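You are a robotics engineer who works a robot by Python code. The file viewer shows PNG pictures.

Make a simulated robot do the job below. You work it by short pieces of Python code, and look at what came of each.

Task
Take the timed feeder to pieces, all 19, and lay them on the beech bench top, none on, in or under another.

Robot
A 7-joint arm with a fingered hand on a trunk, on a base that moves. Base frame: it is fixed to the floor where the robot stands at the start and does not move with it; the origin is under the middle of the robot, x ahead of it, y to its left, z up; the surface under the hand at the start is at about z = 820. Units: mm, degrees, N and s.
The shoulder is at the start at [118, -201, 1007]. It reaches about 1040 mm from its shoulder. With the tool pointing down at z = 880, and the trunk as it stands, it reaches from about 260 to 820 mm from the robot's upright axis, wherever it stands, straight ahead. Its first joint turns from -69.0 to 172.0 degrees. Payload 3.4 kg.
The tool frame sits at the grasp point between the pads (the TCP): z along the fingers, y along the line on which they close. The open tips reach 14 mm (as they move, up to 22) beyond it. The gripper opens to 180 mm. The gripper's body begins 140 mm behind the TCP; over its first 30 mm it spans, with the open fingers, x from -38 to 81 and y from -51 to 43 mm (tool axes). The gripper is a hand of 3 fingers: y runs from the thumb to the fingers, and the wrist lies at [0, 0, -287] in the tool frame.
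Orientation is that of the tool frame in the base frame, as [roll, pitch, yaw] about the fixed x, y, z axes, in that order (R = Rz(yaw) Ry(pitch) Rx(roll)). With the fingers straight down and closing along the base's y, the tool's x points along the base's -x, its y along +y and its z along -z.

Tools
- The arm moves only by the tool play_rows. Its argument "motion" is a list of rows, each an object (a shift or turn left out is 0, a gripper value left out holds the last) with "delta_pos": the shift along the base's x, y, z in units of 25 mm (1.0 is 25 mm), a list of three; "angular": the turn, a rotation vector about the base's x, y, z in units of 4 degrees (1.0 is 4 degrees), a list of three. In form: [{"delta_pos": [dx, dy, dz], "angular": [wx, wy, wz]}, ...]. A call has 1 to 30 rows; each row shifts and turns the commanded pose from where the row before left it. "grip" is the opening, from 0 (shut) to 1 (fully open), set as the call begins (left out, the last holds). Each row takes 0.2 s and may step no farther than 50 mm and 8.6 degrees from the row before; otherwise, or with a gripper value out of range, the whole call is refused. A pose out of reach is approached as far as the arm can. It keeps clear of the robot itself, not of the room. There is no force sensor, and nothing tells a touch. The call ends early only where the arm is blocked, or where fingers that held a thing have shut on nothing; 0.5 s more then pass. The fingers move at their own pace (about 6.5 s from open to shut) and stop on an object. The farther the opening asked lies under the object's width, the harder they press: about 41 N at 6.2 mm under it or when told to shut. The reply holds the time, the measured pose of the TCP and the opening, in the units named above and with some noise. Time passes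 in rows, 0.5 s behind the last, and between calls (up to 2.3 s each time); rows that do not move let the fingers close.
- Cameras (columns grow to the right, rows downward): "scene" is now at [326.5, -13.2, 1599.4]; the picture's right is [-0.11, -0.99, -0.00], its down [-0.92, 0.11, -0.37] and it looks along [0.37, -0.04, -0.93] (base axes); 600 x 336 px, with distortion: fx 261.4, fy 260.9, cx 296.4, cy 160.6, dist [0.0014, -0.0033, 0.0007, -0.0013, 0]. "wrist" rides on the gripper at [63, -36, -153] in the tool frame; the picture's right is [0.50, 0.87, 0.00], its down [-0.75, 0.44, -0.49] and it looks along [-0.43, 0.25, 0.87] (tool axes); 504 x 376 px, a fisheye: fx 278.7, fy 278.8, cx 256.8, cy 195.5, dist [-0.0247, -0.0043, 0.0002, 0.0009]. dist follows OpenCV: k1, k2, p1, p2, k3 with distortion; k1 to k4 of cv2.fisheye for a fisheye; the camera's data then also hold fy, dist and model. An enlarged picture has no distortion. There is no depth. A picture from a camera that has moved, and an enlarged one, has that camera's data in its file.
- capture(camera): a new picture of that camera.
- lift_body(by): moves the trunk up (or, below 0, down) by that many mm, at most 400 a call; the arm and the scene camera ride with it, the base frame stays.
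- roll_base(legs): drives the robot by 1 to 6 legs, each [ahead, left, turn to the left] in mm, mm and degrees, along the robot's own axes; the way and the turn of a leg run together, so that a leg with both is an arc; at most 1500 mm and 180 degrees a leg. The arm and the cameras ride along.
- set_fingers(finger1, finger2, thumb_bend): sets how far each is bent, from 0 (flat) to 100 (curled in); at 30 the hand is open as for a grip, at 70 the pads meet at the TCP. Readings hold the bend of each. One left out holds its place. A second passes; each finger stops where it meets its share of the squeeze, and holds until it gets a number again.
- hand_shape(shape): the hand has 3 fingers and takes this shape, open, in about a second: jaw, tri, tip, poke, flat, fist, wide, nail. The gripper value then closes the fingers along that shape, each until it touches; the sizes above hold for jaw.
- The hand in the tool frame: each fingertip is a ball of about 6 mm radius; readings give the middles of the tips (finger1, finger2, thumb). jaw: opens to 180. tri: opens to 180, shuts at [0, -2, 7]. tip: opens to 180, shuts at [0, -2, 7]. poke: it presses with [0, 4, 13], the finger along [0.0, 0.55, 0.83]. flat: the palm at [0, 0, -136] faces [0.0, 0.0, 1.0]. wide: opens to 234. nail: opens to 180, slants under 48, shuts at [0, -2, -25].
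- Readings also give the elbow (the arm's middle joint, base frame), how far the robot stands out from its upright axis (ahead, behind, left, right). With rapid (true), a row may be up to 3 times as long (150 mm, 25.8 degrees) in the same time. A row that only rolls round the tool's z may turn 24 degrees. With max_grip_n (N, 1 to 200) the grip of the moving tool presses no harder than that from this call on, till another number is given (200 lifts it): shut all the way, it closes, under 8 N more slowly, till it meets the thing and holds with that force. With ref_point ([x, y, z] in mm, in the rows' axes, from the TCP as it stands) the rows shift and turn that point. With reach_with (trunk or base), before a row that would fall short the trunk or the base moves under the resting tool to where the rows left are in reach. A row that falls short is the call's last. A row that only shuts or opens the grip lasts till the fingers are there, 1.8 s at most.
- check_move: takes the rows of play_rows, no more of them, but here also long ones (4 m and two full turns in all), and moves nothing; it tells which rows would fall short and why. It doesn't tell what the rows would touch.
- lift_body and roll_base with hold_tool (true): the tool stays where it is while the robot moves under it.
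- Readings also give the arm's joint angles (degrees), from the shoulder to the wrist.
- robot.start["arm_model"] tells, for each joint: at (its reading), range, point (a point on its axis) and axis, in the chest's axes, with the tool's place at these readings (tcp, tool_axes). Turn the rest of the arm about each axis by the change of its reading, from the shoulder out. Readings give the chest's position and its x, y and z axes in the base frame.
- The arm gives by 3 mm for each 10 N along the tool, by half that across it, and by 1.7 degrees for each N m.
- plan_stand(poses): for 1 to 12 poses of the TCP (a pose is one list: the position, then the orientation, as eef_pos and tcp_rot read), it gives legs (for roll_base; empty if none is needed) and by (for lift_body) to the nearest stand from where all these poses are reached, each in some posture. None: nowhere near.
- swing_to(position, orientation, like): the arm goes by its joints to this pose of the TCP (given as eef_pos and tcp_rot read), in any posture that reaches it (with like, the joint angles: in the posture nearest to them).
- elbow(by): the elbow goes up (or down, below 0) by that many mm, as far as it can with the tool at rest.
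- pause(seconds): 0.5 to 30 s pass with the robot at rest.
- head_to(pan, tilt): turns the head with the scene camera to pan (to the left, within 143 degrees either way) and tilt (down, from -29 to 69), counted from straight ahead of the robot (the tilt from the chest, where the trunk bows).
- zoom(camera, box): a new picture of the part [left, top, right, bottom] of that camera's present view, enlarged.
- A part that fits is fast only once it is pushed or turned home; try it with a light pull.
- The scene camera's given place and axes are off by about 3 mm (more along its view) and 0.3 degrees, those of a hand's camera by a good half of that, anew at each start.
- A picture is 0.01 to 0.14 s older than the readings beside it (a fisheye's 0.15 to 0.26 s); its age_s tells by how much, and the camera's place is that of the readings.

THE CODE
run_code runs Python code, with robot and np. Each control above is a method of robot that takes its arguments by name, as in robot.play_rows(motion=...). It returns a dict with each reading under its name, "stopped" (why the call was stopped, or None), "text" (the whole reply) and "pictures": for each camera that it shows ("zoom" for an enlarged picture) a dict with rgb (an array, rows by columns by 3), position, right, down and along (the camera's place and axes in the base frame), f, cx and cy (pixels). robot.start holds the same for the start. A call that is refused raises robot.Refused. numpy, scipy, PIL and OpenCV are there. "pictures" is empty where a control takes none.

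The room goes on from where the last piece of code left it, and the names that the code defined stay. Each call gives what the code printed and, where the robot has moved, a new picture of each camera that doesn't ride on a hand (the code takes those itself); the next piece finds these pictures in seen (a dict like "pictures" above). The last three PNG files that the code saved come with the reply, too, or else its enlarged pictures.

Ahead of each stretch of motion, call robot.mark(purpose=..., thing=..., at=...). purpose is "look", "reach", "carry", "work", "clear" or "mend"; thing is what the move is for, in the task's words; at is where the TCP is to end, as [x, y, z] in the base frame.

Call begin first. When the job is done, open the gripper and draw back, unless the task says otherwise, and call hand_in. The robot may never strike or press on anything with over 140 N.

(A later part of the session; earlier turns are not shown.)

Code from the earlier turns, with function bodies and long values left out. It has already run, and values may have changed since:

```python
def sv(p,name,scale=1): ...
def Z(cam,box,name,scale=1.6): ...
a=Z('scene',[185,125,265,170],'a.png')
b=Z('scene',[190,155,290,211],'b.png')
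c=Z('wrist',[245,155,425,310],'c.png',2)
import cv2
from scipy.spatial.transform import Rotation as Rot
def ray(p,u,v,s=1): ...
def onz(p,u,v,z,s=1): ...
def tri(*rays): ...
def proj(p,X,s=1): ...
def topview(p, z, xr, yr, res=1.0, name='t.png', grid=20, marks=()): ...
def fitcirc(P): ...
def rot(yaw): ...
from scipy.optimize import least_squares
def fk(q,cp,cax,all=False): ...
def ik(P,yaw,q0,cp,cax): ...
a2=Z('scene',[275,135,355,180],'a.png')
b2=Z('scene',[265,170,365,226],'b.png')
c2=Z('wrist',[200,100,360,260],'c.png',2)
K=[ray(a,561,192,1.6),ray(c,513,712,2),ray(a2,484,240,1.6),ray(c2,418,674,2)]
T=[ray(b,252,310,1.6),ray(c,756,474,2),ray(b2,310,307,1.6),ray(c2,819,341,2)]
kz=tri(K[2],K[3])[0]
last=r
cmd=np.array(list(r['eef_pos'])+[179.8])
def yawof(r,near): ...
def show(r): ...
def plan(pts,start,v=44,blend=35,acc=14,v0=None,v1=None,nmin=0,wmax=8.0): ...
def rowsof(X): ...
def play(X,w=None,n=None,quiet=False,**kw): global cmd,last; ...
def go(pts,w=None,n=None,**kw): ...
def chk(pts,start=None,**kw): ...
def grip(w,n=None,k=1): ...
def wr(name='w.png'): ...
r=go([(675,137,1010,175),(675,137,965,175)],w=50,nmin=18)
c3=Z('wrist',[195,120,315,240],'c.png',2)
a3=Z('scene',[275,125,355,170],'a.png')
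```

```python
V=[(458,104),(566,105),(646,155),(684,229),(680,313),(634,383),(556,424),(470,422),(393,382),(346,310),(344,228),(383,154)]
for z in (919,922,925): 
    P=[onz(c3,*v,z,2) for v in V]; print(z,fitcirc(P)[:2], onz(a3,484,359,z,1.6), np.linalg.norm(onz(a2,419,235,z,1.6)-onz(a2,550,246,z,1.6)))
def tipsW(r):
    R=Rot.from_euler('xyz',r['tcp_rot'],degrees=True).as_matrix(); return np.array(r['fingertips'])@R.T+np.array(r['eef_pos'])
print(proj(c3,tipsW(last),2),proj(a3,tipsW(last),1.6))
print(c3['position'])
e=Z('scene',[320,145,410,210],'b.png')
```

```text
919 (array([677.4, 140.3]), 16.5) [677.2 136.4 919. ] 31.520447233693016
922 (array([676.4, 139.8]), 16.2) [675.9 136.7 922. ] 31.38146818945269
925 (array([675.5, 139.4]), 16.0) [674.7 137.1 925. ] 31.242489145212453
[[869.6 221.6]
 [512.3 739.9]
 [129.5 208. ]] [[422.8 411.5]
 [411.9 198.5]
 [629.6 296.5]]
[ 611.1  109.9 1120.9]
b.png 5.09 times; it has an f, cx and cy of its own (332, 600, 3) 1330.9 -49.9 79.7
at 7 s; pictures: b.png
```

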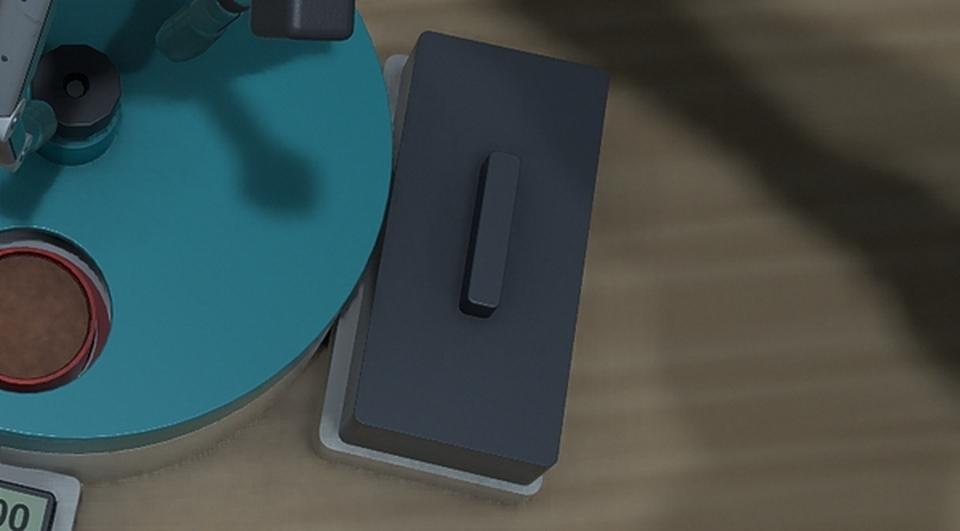

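```python
r=go([(675.5,137,924,175)],w=42,v=20)
r=grip(0,n=15)
g0=Z('wrist',[195,125,315,245],'c.png',2)
robot.mark(purpose='work',thing='knob of the timed feeder',at=[675.5,137,924])
r=go([(675.5,137,924.3,215)],wmax=14)
g1=Z('wrist',[195,125,315,245],'w.png',2); a4=Z('scene',[265,150,365,226],'a.png')
```

```text
t 8.4 pos [674.4, 140.4, 937.2] rot [179.3, -0.4, 175.0] | cmd [675.5 137.  924.  175. ] | w 41.0 bend [66.0, 61.0, 61.0] tips [[15.1, 8.8, 2.5], [-25.0, 13.8, 7.1], [0.8, -27.6, 7.9]] q [143.9, 32.9, -109.3, 86.5, -61.0, 92.6, 144.1] stopped None
  >> joints allow a turn about the tool's z of: [30.0, -320.0]
t 10.0 pos [675.3, 139.8, 936.4] rot [179.2, -0.6, 175.0] | cmd [675.5 137.  924.  175. ] | w 31.9 bend [67.0, 65.0, 63.0] tips [[14.7, 8.2, 1.1], [-14.3, 7.9, 6.7], [0.3, -21.6, 7.4]] q [143.8, 33.0, -109.3, 86.5, -60.9, 92.6, 144.1] stopped None
  >> joints allow a turn about the tool's z of: [30.0, -320.0]
c.png 4.03 times; it has an f, cx and cy of its own (504, 504, 3) 1123.6 259.6 297.2
t 11.6 pos [674.9, 140.9, 935.7] rot [179.2, -0.4, -145.3] | cmd [675.5 137.  924.3 215. ] | w 32.1 bend [66.0, 65.0, 63.0] tips [[14.7, 9.6, 1.8], [-14.3, 8.9, 7.2], [-0.5, -20.7, 6.1]] q [141.9, 33.1, -105.6, 86.1, -62.8, 95.2, 105.5] stopped None
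  >> joints allow a turn about the tool's z of: [70.0, -280.0]
w.png 4.03 times; it has an f, cx and cy of its own (504, 504, 3) 1123.6 259.6 297.2
a.png 4.36 times; it has an f, cx and cy of its own (332, 600, 3) 1139.3 218.7 46.2
at 12 s; pictures: scene, c.png, w.png, a.png
```

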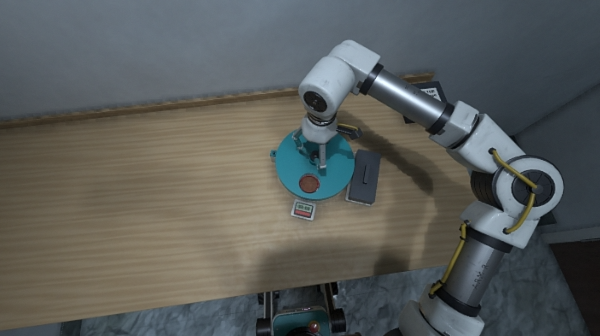

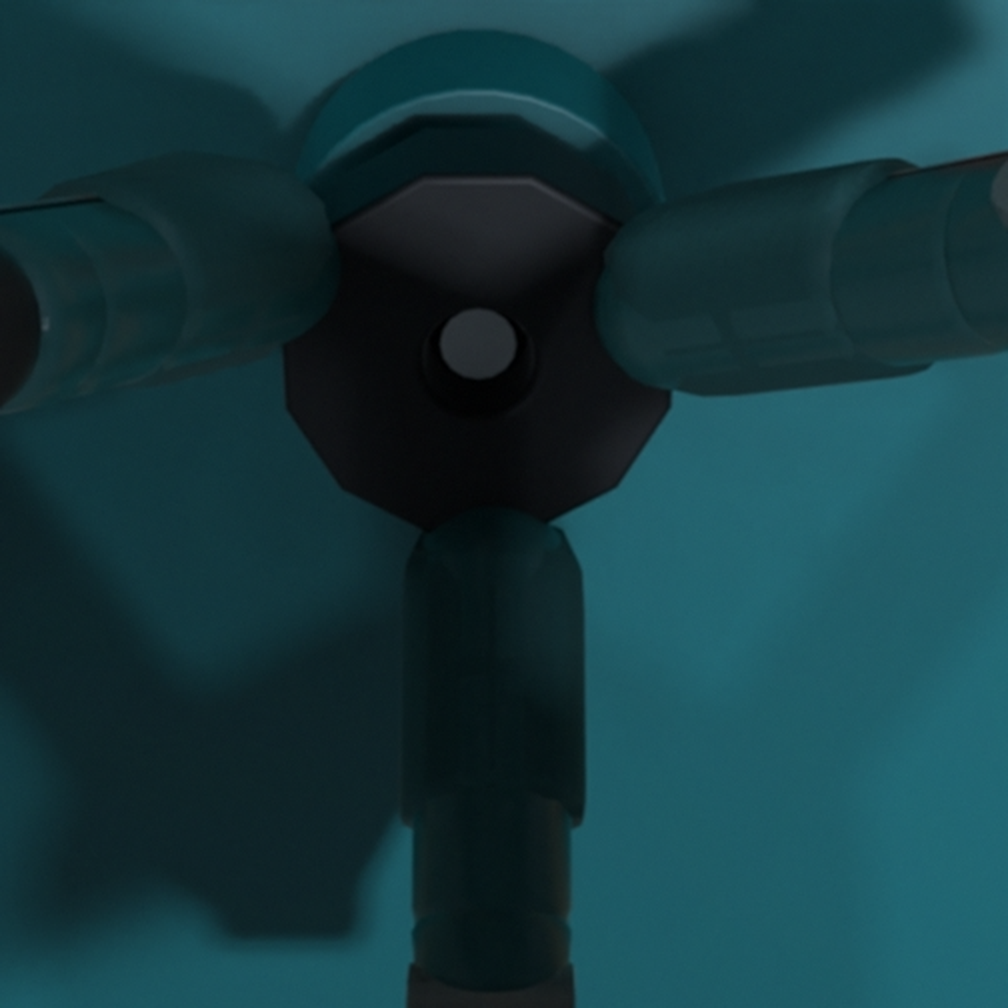

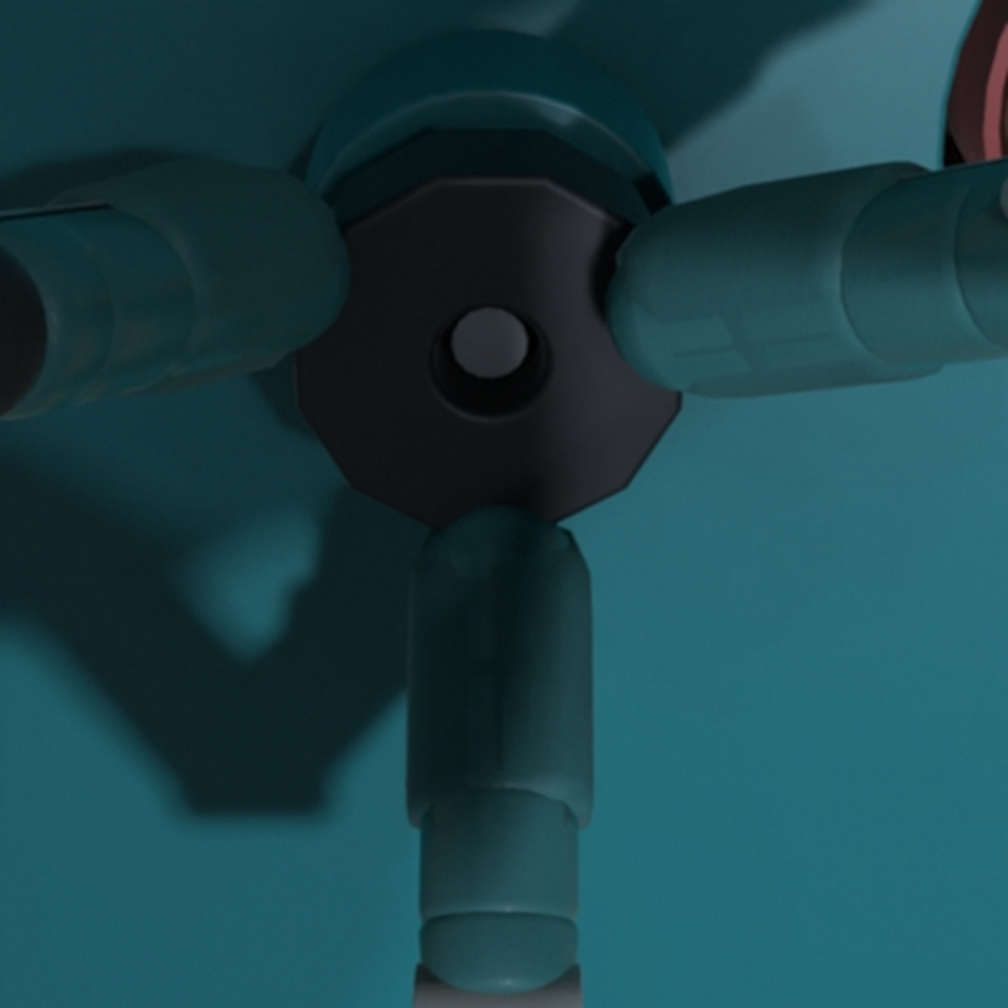

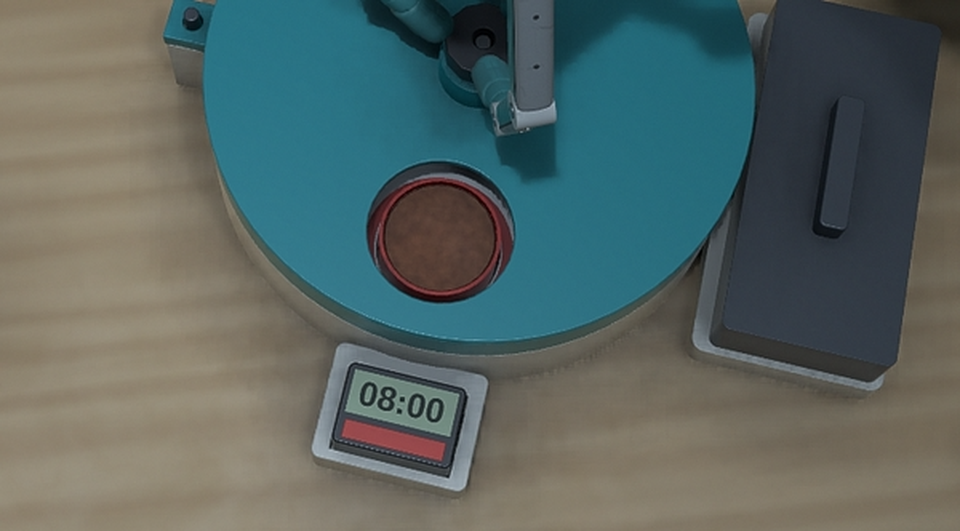

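```python
def totool(r,X):
    R=Rot.from_euler('xyz',r['tcp_rot'],degrees=True).as_matrix(); return (np.array(X)-np.array(r['eef_pos']))@R
V=[(436,180),(546,181),(681,405),(628,487),(354,486),(299,412),(390,199)]
for z in (919,922,925,928,931): 
    P=[onz(g1,*v,z,2) for v in V[:6]]; f=fitcirc(P);print(z,f[:2],totool(last,np.r_[f[0],z]),onz(g1,491,363,z,2),onz(a4,484,37,z,1.6))
print(tipsW(last),proj(g1,tipsW(last),2))
a5=Z('scene',[295,142,335,172],'a.png')
print(proj(a5,tipsW(last),1.6))
wr()
```

```text
919 (array([677.1, 142. ]), 16.3) [-2.5 -0.6 16.7] [677. 142. 919.] [678.1 135.6 919. ]
922 (array([676.5, 140.8]), 16.0) [-1.4 -1.2 13.7] [676.5 140.8 922. ] [676.9 136.  922. ]
925 (array([676. , 139.6]), 15.7) [-0.2 -1.8 10.7] [675.9 139.6 925. ] [675.6 136.4 925. ]
928 (array([675.4, 138.4]), 15.4) [ 0.9 -2.5  7.7] [675.3 138.4 928. ] [674.4 136.7 928. ]
931 (array([674.9, 137.2]), 15.1) [ 2.1 -3.1  4.7] [674.8 137.2 931. ] [673.1 137.1 931. ]
[[657.3 140.4 934.1]
 [681.5 156.4 928.5]
 [687.  124.2 929.3]] [[722.1 322.6]
 [518.2 578.6]
 [270.5 275.3]]
a.png 11.04 times; it has an f, cx and cy of its own (332, 600, 3) 2885.5 94.2 206.1
[[484.8 323.5]
 [360.6 207. ]
 [557.5 151.5]]
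at 12 s; pictures: a.png, w.png
```

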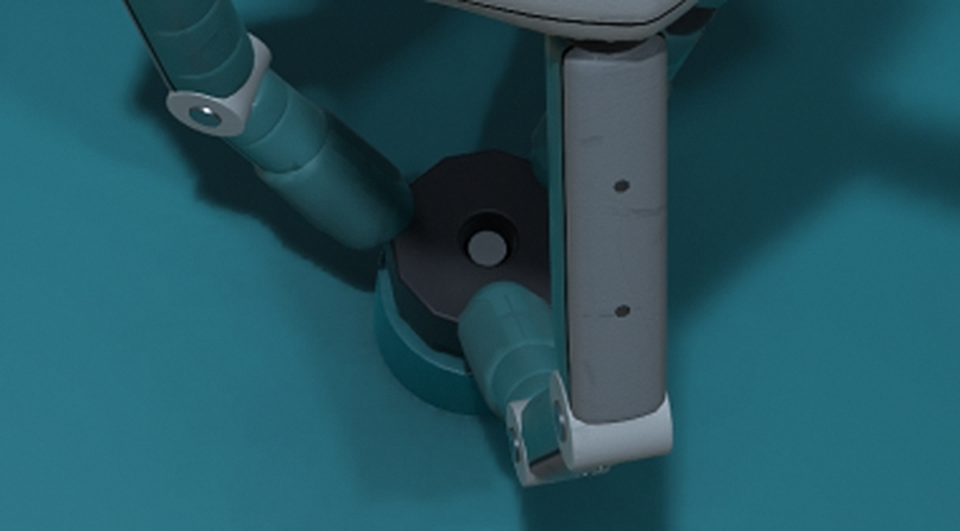

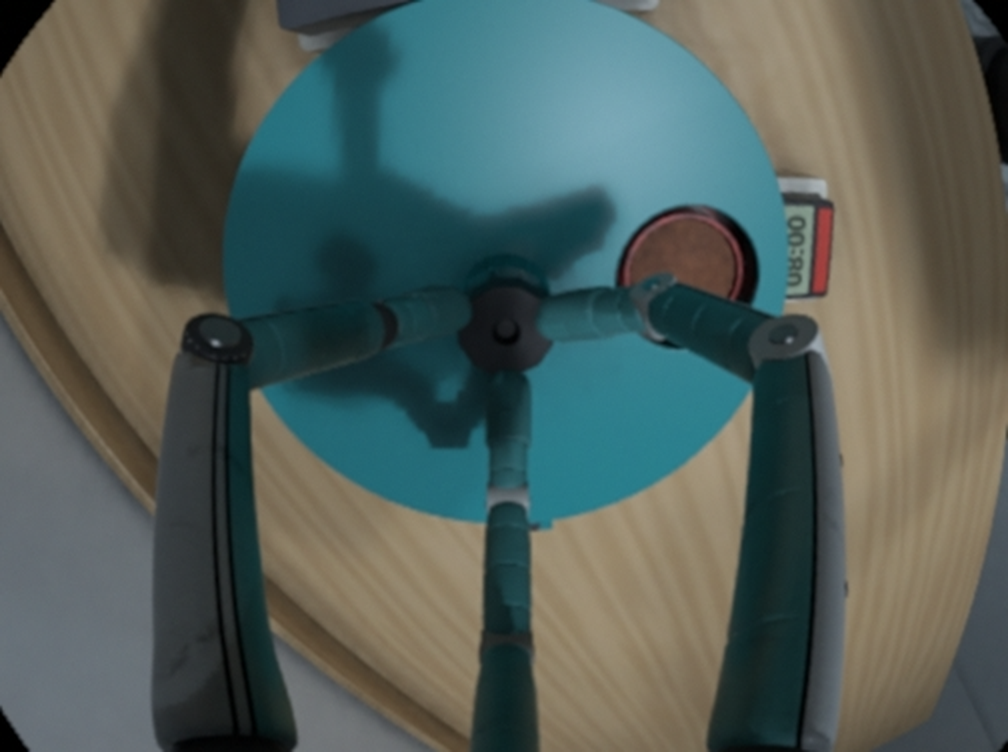

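```python
robot.mark(purpose='mend',thing='knob of the timed feeder',at=[675.5,137,926])
r=go([(675.5,137,939,215)],w=50,nmin=4)
g=Z('wrist',[195,125,315,245],'c.png',2)
```

```text
t 13.5 pos [674.9, 140.1, 941.7] rot [179.8, -0.2, -145.1] | cmd [675.5 137.  939.  215. ] | w 49.1 bend [59.0, 59.0, 59.0] tips [[26.1, 14.5, 7.1], [-27.5, 15.2, 7.9], [0.5, -30.3, 7.2]] q [142.6, 33.1, -105.2, 86.2, -63.0, 95.6, 105.6] stopped None
  >> joints allow a turn about the tool's z of: [70.0, -280.0]
c.png 4.03 times; it has an f, cx and cy of its own (504, 504, 3) 1123.6 259.6 297.2
at 14 s; pictures: scene, c.png
```

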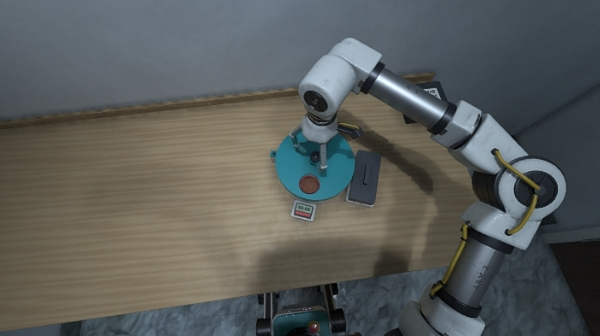

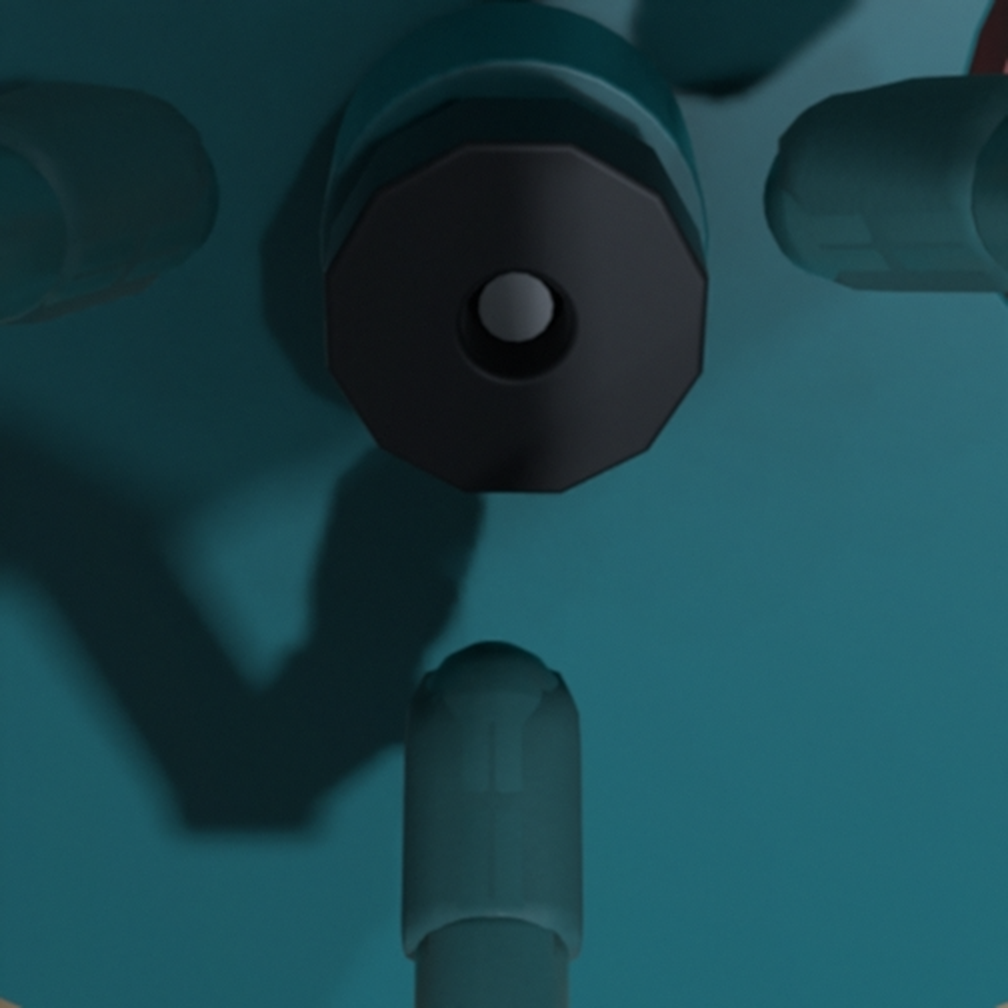

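```python
def corr(p,x):
    q=dict(p); B=np.stack([p['right'],p['down'],p['along']],1)
    q['position']=p['position']+B@x[:3]; B2=B@Rot.from_rotvec(np.radians(x[3:6])).as_matrix()
    q['right'],q['down'],q['along']=B2.T; return q
def Rof(r): return Rot.from_euler('xyz',r['tcp_rot'],degrees=True).as_matrix()
def nomtips(r):
    rr=r['grip_width']/2+6; T=np.array([[.866*rr,.5*rr,7],[-.866*rr,.5*rr,7],[0,-rr,7]]); return T@Rof(r).T+np.array(r['eef_pos'])
np.set_printoptions(precision=3)
print('cam in tool',totool(last,g['position']),Rof(last).T@g['right'],Rof(last).T@g['down'],Rof(last).T@g['along'])
for i in range(3):
    rr=robot.capture(camera='wrist'); pp=rr['pictures']['wrist']; print(rr['text'],pp['position'],pp['along'])
np.set_printoptions(precision=1)
print(proj(g,nomtips(last),2))
obs=[('k',a,'s',561,192,1.6),('k',c,'w',513,712,2),('k',a2,'s',484,240,1.6),('k',c2,'w',418,674,2),('k',c3,'w',513,270,2),('k',g0,'w',478,361,2),('k',g1,'w',491,363,2),('k',g,'w',517,326,2),
('t',b,'s',354,431,1.6),('t',c,'w',779,377,2),('t',b2,'s',428,433,1.6),('t',c2,'w',829,155,2),
('u',b,'s',252,310,1.6),('u',c,'w',756,474,2),('u',b2,'s',310,307,1.6),('u',c2,'w',819,341,2)]
fixed=[(X,g,'w',u,v,2) for X,(u,v) in zip(nomtips(last),[(846,197),(493,712),(138,195)])]
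def ba(obs,fixed):
    names=sorted({o[0] for o in obs})
    X0=np.concatenate([tri(*[ray(o[1],*o[3:]) for o in obs if o[0]==n])[0] for n in names])
    def res(x):
        out=list(x[:3]/1.7)+list(x[3:6]/0.2)+list(x[6:9]/[3,3,5])+list(x[9:12]/0.3)
        for n,p,k,u,v,s in obs+fixed:
            fx=not isinstance(n,str)
            X=n if fx else x[12+3*names.index(n):15+3*names.index(n)]
            q=corr(p,x[:6] if k=='w' else x[6:12]); o,d=ray(q,u,v,s)
            e=(X-o)-d*((X-o)@d); sg=0.3 if fx else 0.4+np.linalg.norm(X-o)*(0.002 if k=='w' else 0.0005)
            out+=[e@q['right']/sg,e@q['down']/sg]
        return np.array(out)
    s=least_squares(res,np.r_[np.zeros(12),X0])
    print(np.round(s.x[:12],2).tolist()); print({n:s.x[12+3*i:15+3*i] for i,n in enumerate(names)}); print(s.fun)
    return s.x[:6],s.x[6:12]
CW,CS=ba(obs,fixed)
```

```text
cam in tool [  61.776  -37.094 -152.916] [ 0.5    0.866 -0.001] [-0.753  0.434 -0.495] [-0.428  0.248  0.869]
taken [ 646.2   74.2 1094.7] [ 0.205  0.45  -0.87 ]
taken [ 646.2   74.2 1094.7] [ 0.205  0.45  -0.87 ]
taken [ 646.2   74.2 1094.7] [ 0.205  0.45  -0.87 ]
[[889.2 193.3]
 [531.9 713.1]
 [177.5 193.8]]
[2.84, -0.62, -0.92, -0.19, 0.09, -0.07, -1.35, 0.58, -3.4, -0.13, -0.18, -0.14]
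{'k': array([673.7, 140.8, 924.7]), 't': array([519. , 174.8, 857.1]), 'u': array([561.1, 205.8, 855.4])}
[ 1.7 -0.4 -0.5 -1.   0.4 -0.3 -0.5  0.2 -0.7 -0.4 -0.6 -0.5 -0.1 -0.1
  0.7  0.2  0.  -0.4 -0.6  0.5 -1.2 -1.3  1.9 -1.2 -0.7  0.1 -0.7  0.8
 -0.4  0.   0.4 -0.3  0.2  0.1 -0.7  0.1  0.4  0.3  0.2  0.6 -0.2  0.2
 -0.4  0.5  0.1 -0.1  0.6  0.1  0.   0.2]
at 14 s; pictures: none, as the robot has not moved
```

```python
th=np.radians(29.6)
rt=np.array([.5,.8660,0]); al=np.array([-.8660*np.sin(th),.5*np.sin(th),np.cos(th)]); dn=np.cross(al,rt)
BT=np.stack([rt,dn,al],1); CT=np.array([62.9,-36.3,-153])
def toolof(p):
    R=np.stack([p['right'],p['down'],p['along']],1)@BT.T; return p['position']-R@CT,R
for p_ in (c,c2,c3,g0,g1,g):
    t_,R_=toolof(p_); print(t_,np.round(Rot.from_matrix(R_).as_euler('xyz',degrees=True),2).tolist())
def nomt(p,w):
    t_,R_=toolof(p); rr=w/2+6; return np.array([[.866*rr,.5*rr,7],[-.866*rr,.5*rr,7],[0,-rr,7]])@R_.T+t_
print(proj(g,nomt(g,49.1),2))
fixed=[(X,g,'w',u,v,2) for X,(u,v) in zip(nomt(g,49.1),[(846,197),(493,712),(138,195)])]
CW,CS=ba(obs,fixed)
for z in (922,925,928): print(onz(corr(g,CW),517,326,z,2),onz(corr(c3,CW),513,270,z,2),onz(corr(a2,CS),484,240,z,1.6))
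```

```text
[ 486.9 -184.6 1124.3] [179.98, -0.19, 179.99]
[ 555.5   48.8 1125. ] [-179.99, -0.23, 179.87]
[676.  140.2 967.4] [-179.81, -0.33, 175.05]
[675.8 140.3 936.2] [179.32, -0.63, 174.95]
[674.3 141.1 936. ] [179.29, -0.53, -145.19]
[676.2 140.3 941.7] [179.69, -0.18, -145.12]
[[874.4 203.5]
 [519.4 721.2]
 [164.4 203.5]]
[1.8, -0.1, -0.73, -0.24, 0.1, -0.07, -1.18, 0.12, -3.66, -0.06, -0.16, -0.14]
{'k': array([674.6, 140.3, 925.8]), 't': array([520.1, 174.3, 857.6]), 'u': array([562.3, 205.3, 856. ])}
[ 1.1 -0.1 -0.4 -1.2  0.5 -0.4 -0.4  0.  -0.7 -0.2 -0.5 -0.5 -0.2 -0.1
  0.9  0.4  0.1 -0.4 -0.5  0.6 -1.  -1.1  2.1 -0.8 -0.7 -0.3 -0.7  0.4
 -0.4 -0.   0.4 -0.3  0.1  0.  -0.7  0.   0.4  0.3  0.2  0.6 -0.2  0.2
 -0.4  0.5 -0.   0.   0.4  0.1  0.1  0.3]
[674.6 141.7 922. ] [676.3 142.  922. ] [675.8 140.  922. ]
[674.1 140.5 925. ] [675.3 141.6 925. ] [674.6 140.3 925. ]
[673.6 139.4 928. ] [674.3 141.1 928. ] [673.3 140.7 928. ]
at 14 s; pictures: none, as the robot has not moved
```

```python
cmd=np.array([675.5,140.2,941.7,215.])
_Z=Z
def Z(cam,box,name,scale=None):
    if scale is None: scale=1.6 if cam=='scene' else 2
    z=robot.zoom(camera=cam,box=[int(round(x)) for x in box]); p=z['pictures']['zoom']
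    if name: sv(p,name,scale)
    q=corr(p,CS if cam=='scene' else CW); q['raw']=p; return q
def wr(name='w.png'):
    p=robot.capture(camera='wrist')['pictures']['wrist']
    if name: sv(p,name,2)
    q=corr(p,CW); q['raw']=p; return q
def here():
    t_,R_=toolof(wr(None)['raw']); return (t_+np.array(last['eef_pos']))/2
r=go([(674.7,140.5,926,215)],v=4.5,acc=4)
print(here())
if abs(here()[2]-926)<2.5:
    r=grip(0,n=15); print(here())
g0=Z('wrist',[195,125,315,245],'c.png'); a6=Z('scene',[295,142,335,172],'a.png')
```

```text
t 14.9 pos [672.8, 140.4, 924.6] rot [179.6, -0.1, -145.2] | cmd [674.7 140.5 926.  215. ] | w 49.1 bend [59.0, 59.0, 59.0] tips [[26.1, 14.5, 7.1], [-27.5, 15.2, 7.9], [0.5, -30.3, 7.2]] q [141.4, 33.7, -105.5, 87.9, -63.9, 94.1, 106.4] stopped None
  >> joints allow a turn about the tool's z of: [70.0, -280.0]
[673.9 140.5 924.3]
t 17.6 pos [675.2, 140.5, 923.6] rot [179.6, -0.1, -145.2] | cmd [674.7 140.5 926.  215. ] | w 27.7 bend [64.0, 65.0, 64.0] tips [[18.5, 9.2, 7.2], [-14.8, 8.1, 7.2], [-0.1, -18.6, 6.5]] q [141.4, 33.7, -105.5, 88.0, -63.9, 94.1, 106.5] stopped None
  >> joints allow a turn about the tool's z of: [70.0, -280.0]
[675.3 139.7 923.6]
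at 18 s; pictures: scene, c.png, a.png
```

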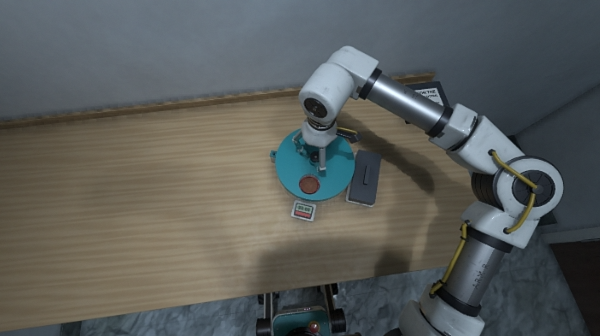

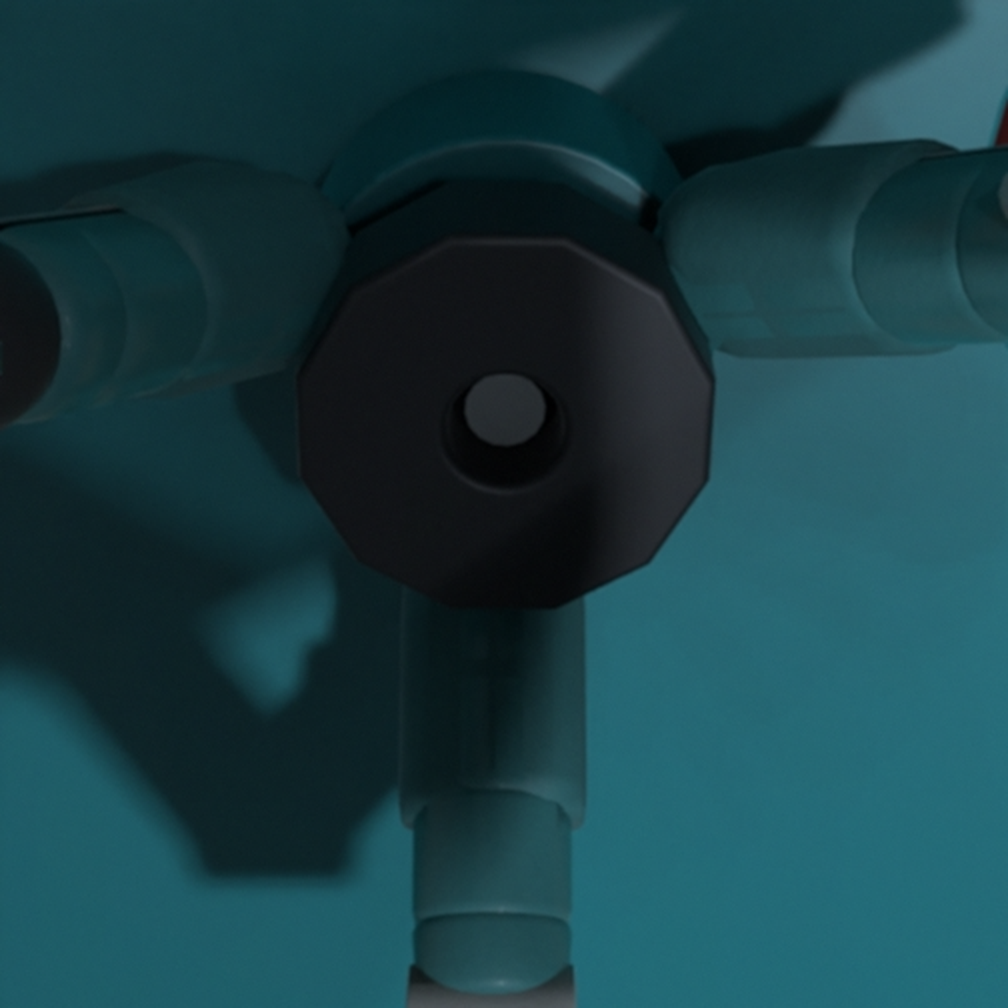

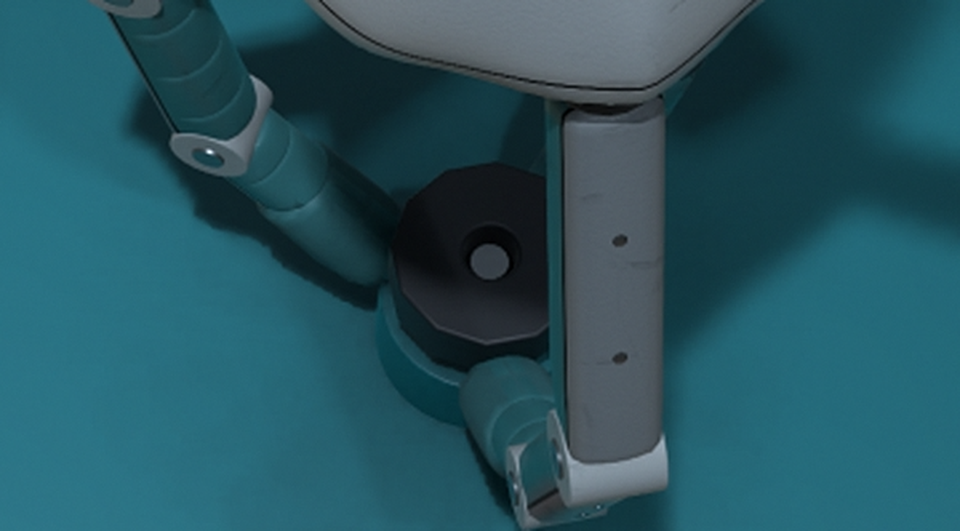

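```python
robot.mark(purpose='work',thing='knob of the timed feeder',at=[674.7,140.5,929])
r=go([(674.7,140.5,929,275)],wmax=18,v=44)
print(here())
g1=Z('wrist',[195,125,315,245],'c.png'); a7=Z('scene',[265,140,365,226],'a.png')
```

```text
t 19.6 pos [674.0, 140.1, 924.3] rot [179.7, 0.1, -84.8] | cmd [674.7 140.5 929.  275. ] | w 27.4 bend [64.0, 65.0, 64.0] tips [[17.9, 11.3, 7.7], [-14.9, 8.5, 7.1], [-0.2, -17.4, 6.3]] q [136.3, 34.1, -98.4, 87.6, -68.1, 98.1, 47.9] stopped None
  >> joints allow a turn about the tool's z of: [130.0, -220.0]
[674.2 140.5 924.5]
at 20 s; pictures: scene, c.png, a.png
```

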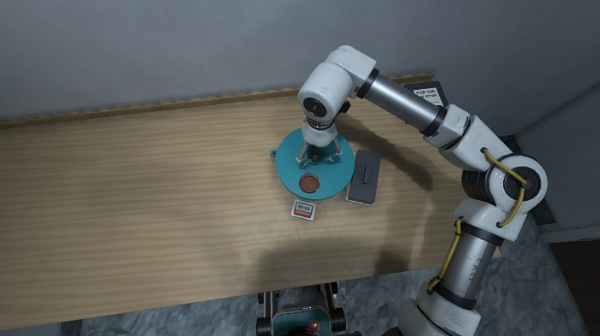

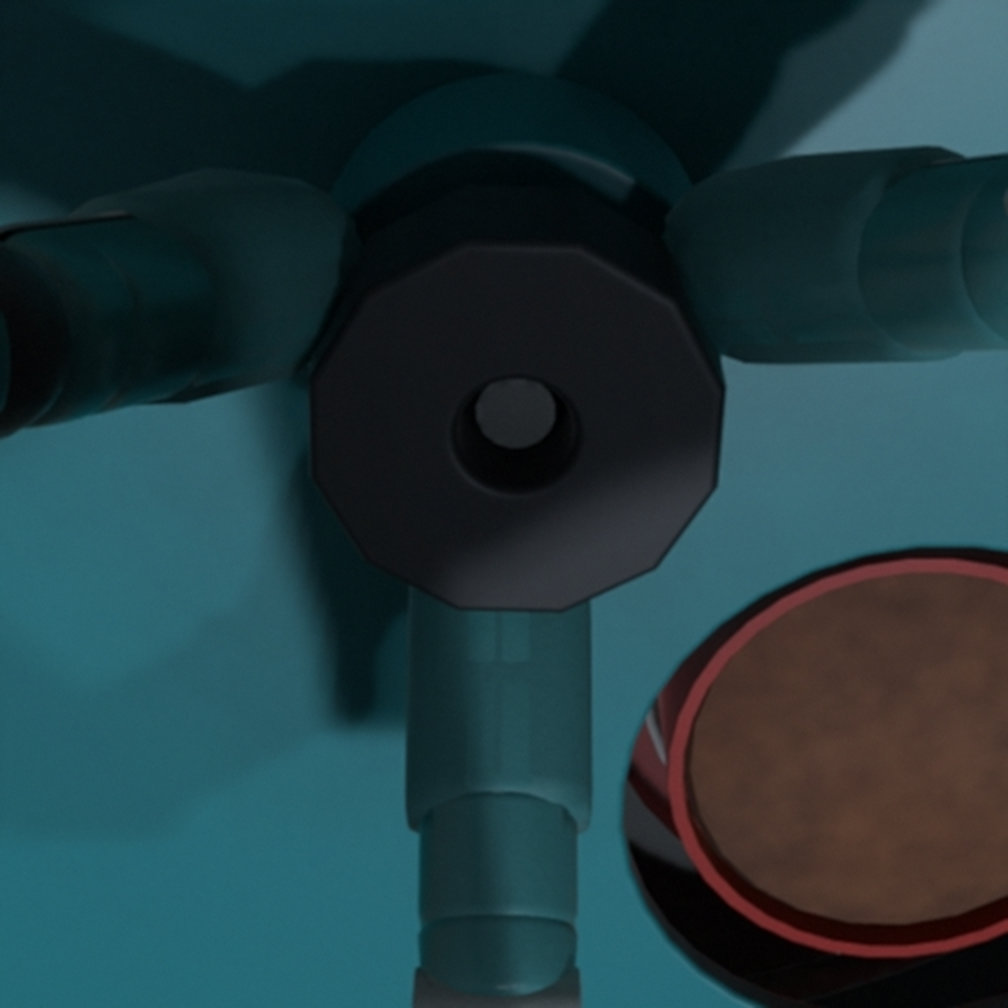

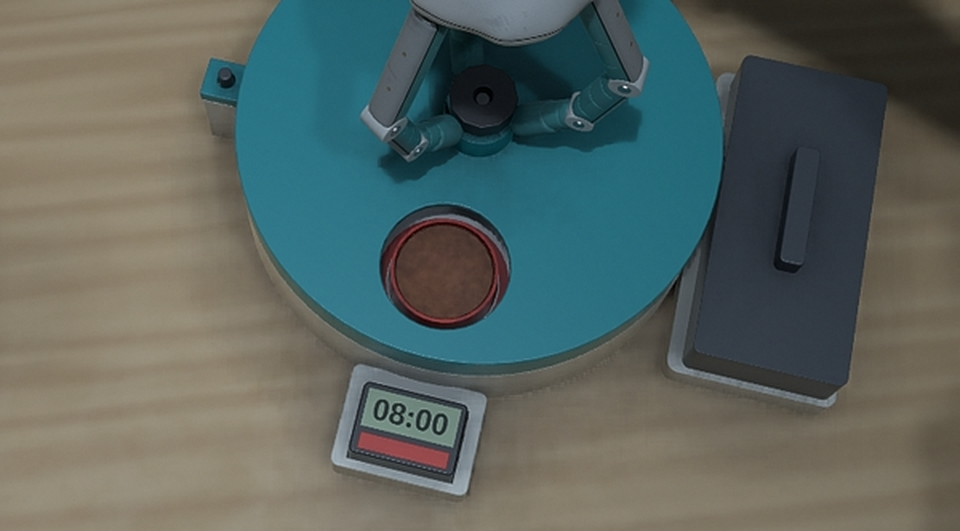

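```python
r=go([(674.7,140.5,929.5,485)],wmax=22,v=44,acc=22)
print(here())
g2=Z('wrist',[195,125,315,245],'c.png'); a7=Z('scene',[295,142,335,172],'a.png')
```

```text
t 22.4 pos [676.3, 137.2, 925.9] rot [179.8, 0.2, 125.1] | cmd [674.7 140.5 929.5 485. ] | w 27.5 bend [64.0, 65.0, 64.0] tips [[17.0, 10.6, 7.6], [-15.3, 8.5, 7.1], [-0.6, -19.0, 7.1]] q [126.9, 34.1, -84.3, 87.3, -76.2, 106.0, -159.5] stopped None
  >> joints allow a turn about the tool's z of: [350.0, -10.0]
[676.7 137.5 926.1]
at 22 s; pictures: scene, c.png, a.png
```

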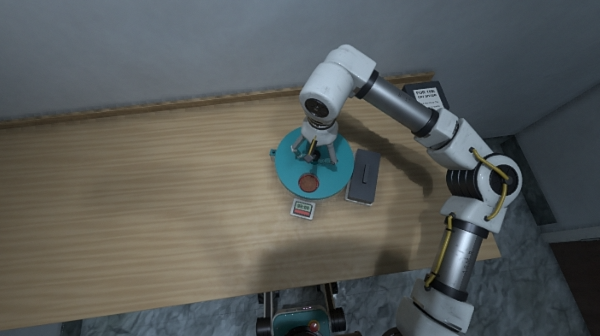

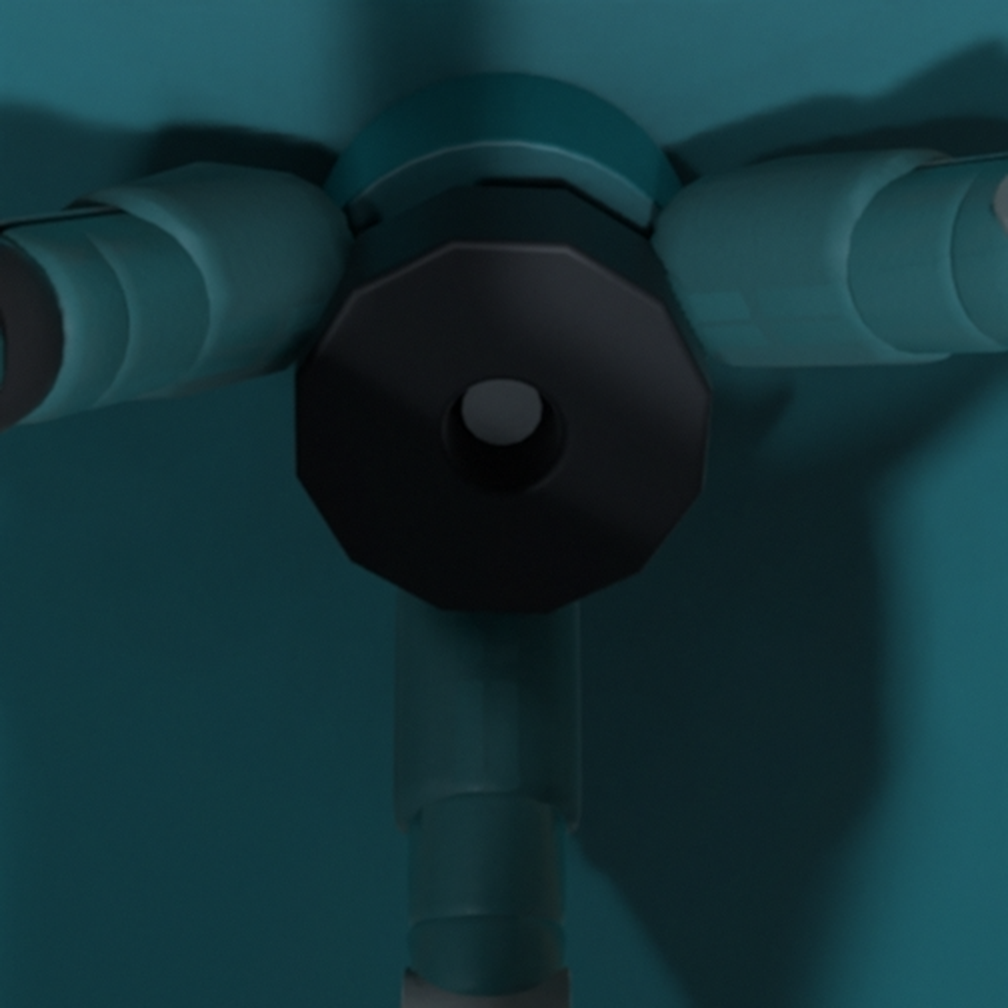

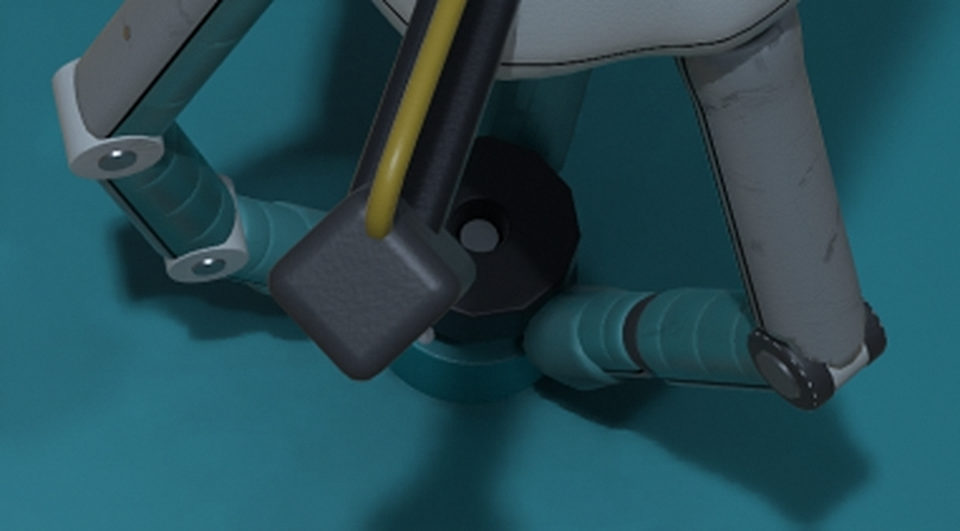

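```python
def zbox(X,h=40,cam='scene',name='a.png'):
    p=robot.capture(camera=cam)['pictures'][cam]; u,v=proj(corr(p,CS if cam=='scene' else CW),X)[0]
    if cam=='scene': return Z(cam,[max(0,u-h*1.8),max(0,v-h),min(600,u+h*1.8),min(336,v+h)],name)
    return Z(cam,[max(0,u-h),max(0,v-h),min(504,u+h),min(376,v+h)],name)
def redbar():
    p=zbox((535,190,857),14,name=None); im=p['rgb'].astype(int)
    m=(im[...,0]>im[...,1]*1.8)&(im[...,0]>70); n,l,s_,ce=cv2.connectedComponentsWithStats(m.astype(np.uint8)); i=1+np.argmax(s_[1:,4])
    return onz(p,*ce[i],857)
print('red bar now',redbar(),'before',onz(corr(b2,CS),362,404,857,1.6))
def stroke(xy,z0,z1,y0=155,y1=485):
    X=np.vstack([[cmd]*2,plan([(xy[0],xy[1],z0,y0)],cmd,wmax=23,acc=22)])
    play(X,w=44); print(here())
    grip(0,n=15); print(here())
    go([(xy[0],xy[1],z1,y1)],wmax=23,acc=22); print(here())
stroke((675,139.7),926.5,930.5)
g3=Z('wrist',[195,125,315,245],'c.png'); a7=Z('scene',[295,142,335,172],'a.png'); print(redbar())
```

```text
red bar now [534.  193.4 857. ] before [531.1 193.  857. ]
t 27.4 pos [673.4, 138.0, 925.2] rot [-180.0, -0.2, 154.9] | cmd [675.  139.7 926.5 155. ] | w 43.4 bend [60.0, 60.0, 60.0] tips [[24.2, 14.2, 6.8], [-24.5, 14.2, 7.1], [0.2, -29.1, 8.0]] q [152.5, 30.6, -122.9, 89.1, -53.7, 84.6, 160.7] stopped None
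  >> joints allow a turn about the tool's z of: [20.0, -340.0]
[674.1 138.1 925.4]
t 28.6 pos [674.2, 136.6, 926.0] rot [-179.9, -0.2, 154.9] | cmd [675.  139.7 926.5 155. ] | w 27.2 bend [65.0, 64.0, 64.0] tips [[16.6, 10.0, 6.4], [-17.9, 11.2, 7.3], [0.0, -18.1, 6.9]] q [152.4, 30.6, -122.9, 89.1, -53.7, 84.6, 160.6] stopped None
  >> joints allow a turn about the tool's z of: [20.0, -340.0]
[674.5 137.2 925. ]
t 32.4 pos [674.5, 137.6, 926.7] rot [179.9, -0.1, 125.1] | cmd [675.  139.7 930.5 485. ] | w 26.2 bend [65.0, 64.0, 65.0] tips [[16.3, 8.1, 7.3], [-18.3, 9.5, 7.3], [0.0, -18.1, 6.9]] q [128.1, 34.3, -85.9, 87.4, -74.9, 105.0, -159.6] stopped None
  >> joints allow a turn about the tool's z of: [350.0, -10.0]
[674.6 138.2 926.4]
[534.  193.6 857. ]
at 32 s; pictures: scene, c.png, a.png
```

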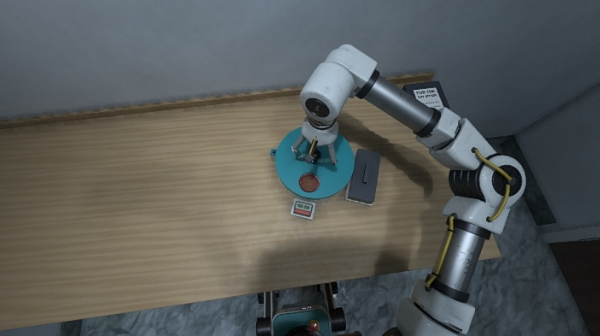

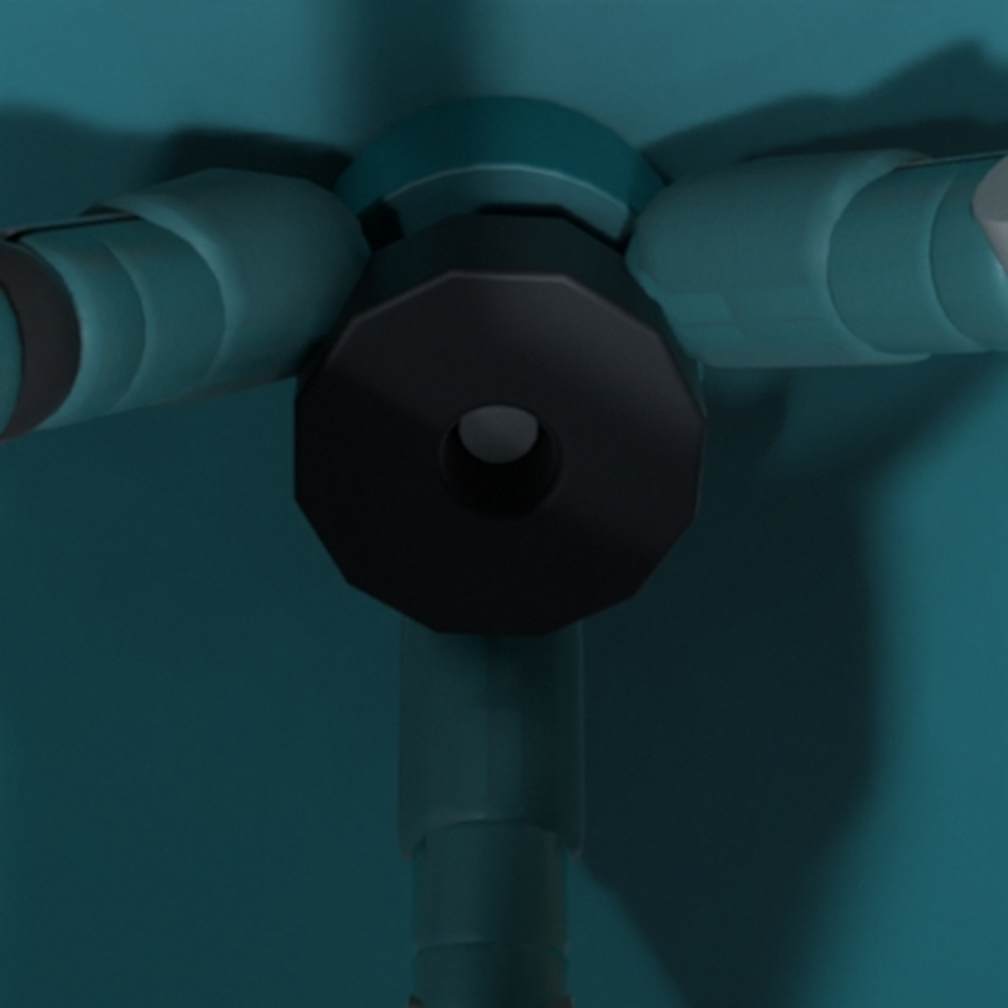

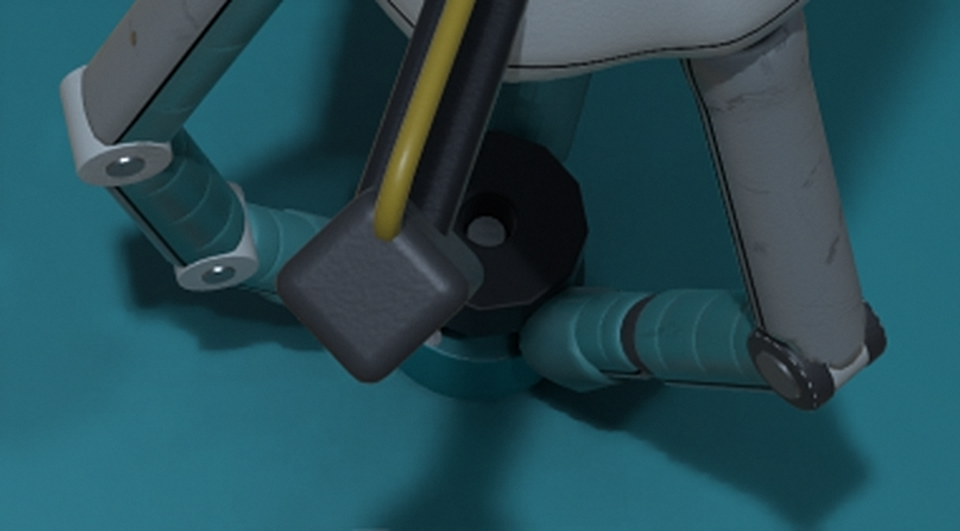

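```python
stroke((676,139.5),928.5,933)
g4=Z('wrist',[195,125,315,245],'c.png'); a7=Z('scene',[295,142,335,172],'a.png'); print(redbar())
```

```text
t 37.6 pos [676.5, 139.2, 929.4] rot [179.9, -0.2, 155.0] | cmd [676.  139.5 928.5 155. ] | w 42.9 bend [60.0, 60.0, 60.0] tips [[24.0, 14.5, 6.7], [-24.3, 14.2, 7.2], [0.1, -28.4, 8.0]] q [152.6, 30.4, -122.8, 88.5, -53.5, 84.9, 160.5] stopped None
  >> joints allow a turn about the tool's z of: [20.0, -340.0]
[676.5 140.1 928.5]
t 39.2 pos [675.4, 137.7, 928.0] rot [179.9, -0.2, 155.0] | cmd [676.  139.5 928.5 155. ] | w 26.8 bend [64.0, 65.0, 64.0] tips [[15.7, 9.9, 7.4], [-15.6, 9.9, 6.5], [0.2, -19.0, 7.5]] q [152.6, 30.4, -122.8, 88.6, -53.5, 84.9, 160.4] stopped None
  >> joints allow a turn about the tool's z of: [20.0, -340.0]
[674.9 138.6 928.1]
t 43.0 pos [675.7, 138.6, 930.9] rot [-179.9, -0.2, 125.1] | cmd [676.  139.5 933.  485. ] | w 26.3 bend [65.0, 65.0, 64.0] tips [[15.9, 8.4, 6.6], [-15.6, 9.9, 6.5], [0.2, -19.0, 7.5]] q [128.4, 34.0, -85.6, 86.8, -74.8, 105.6, -159.7] stopped None
  >> joints allow a turn about the tool's z of: [350.0, -10.0]
[676.3 138.6 930.8]
[534.  193.5 857. ]
at 43 s; pictures: scene, c.png, a.png
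```

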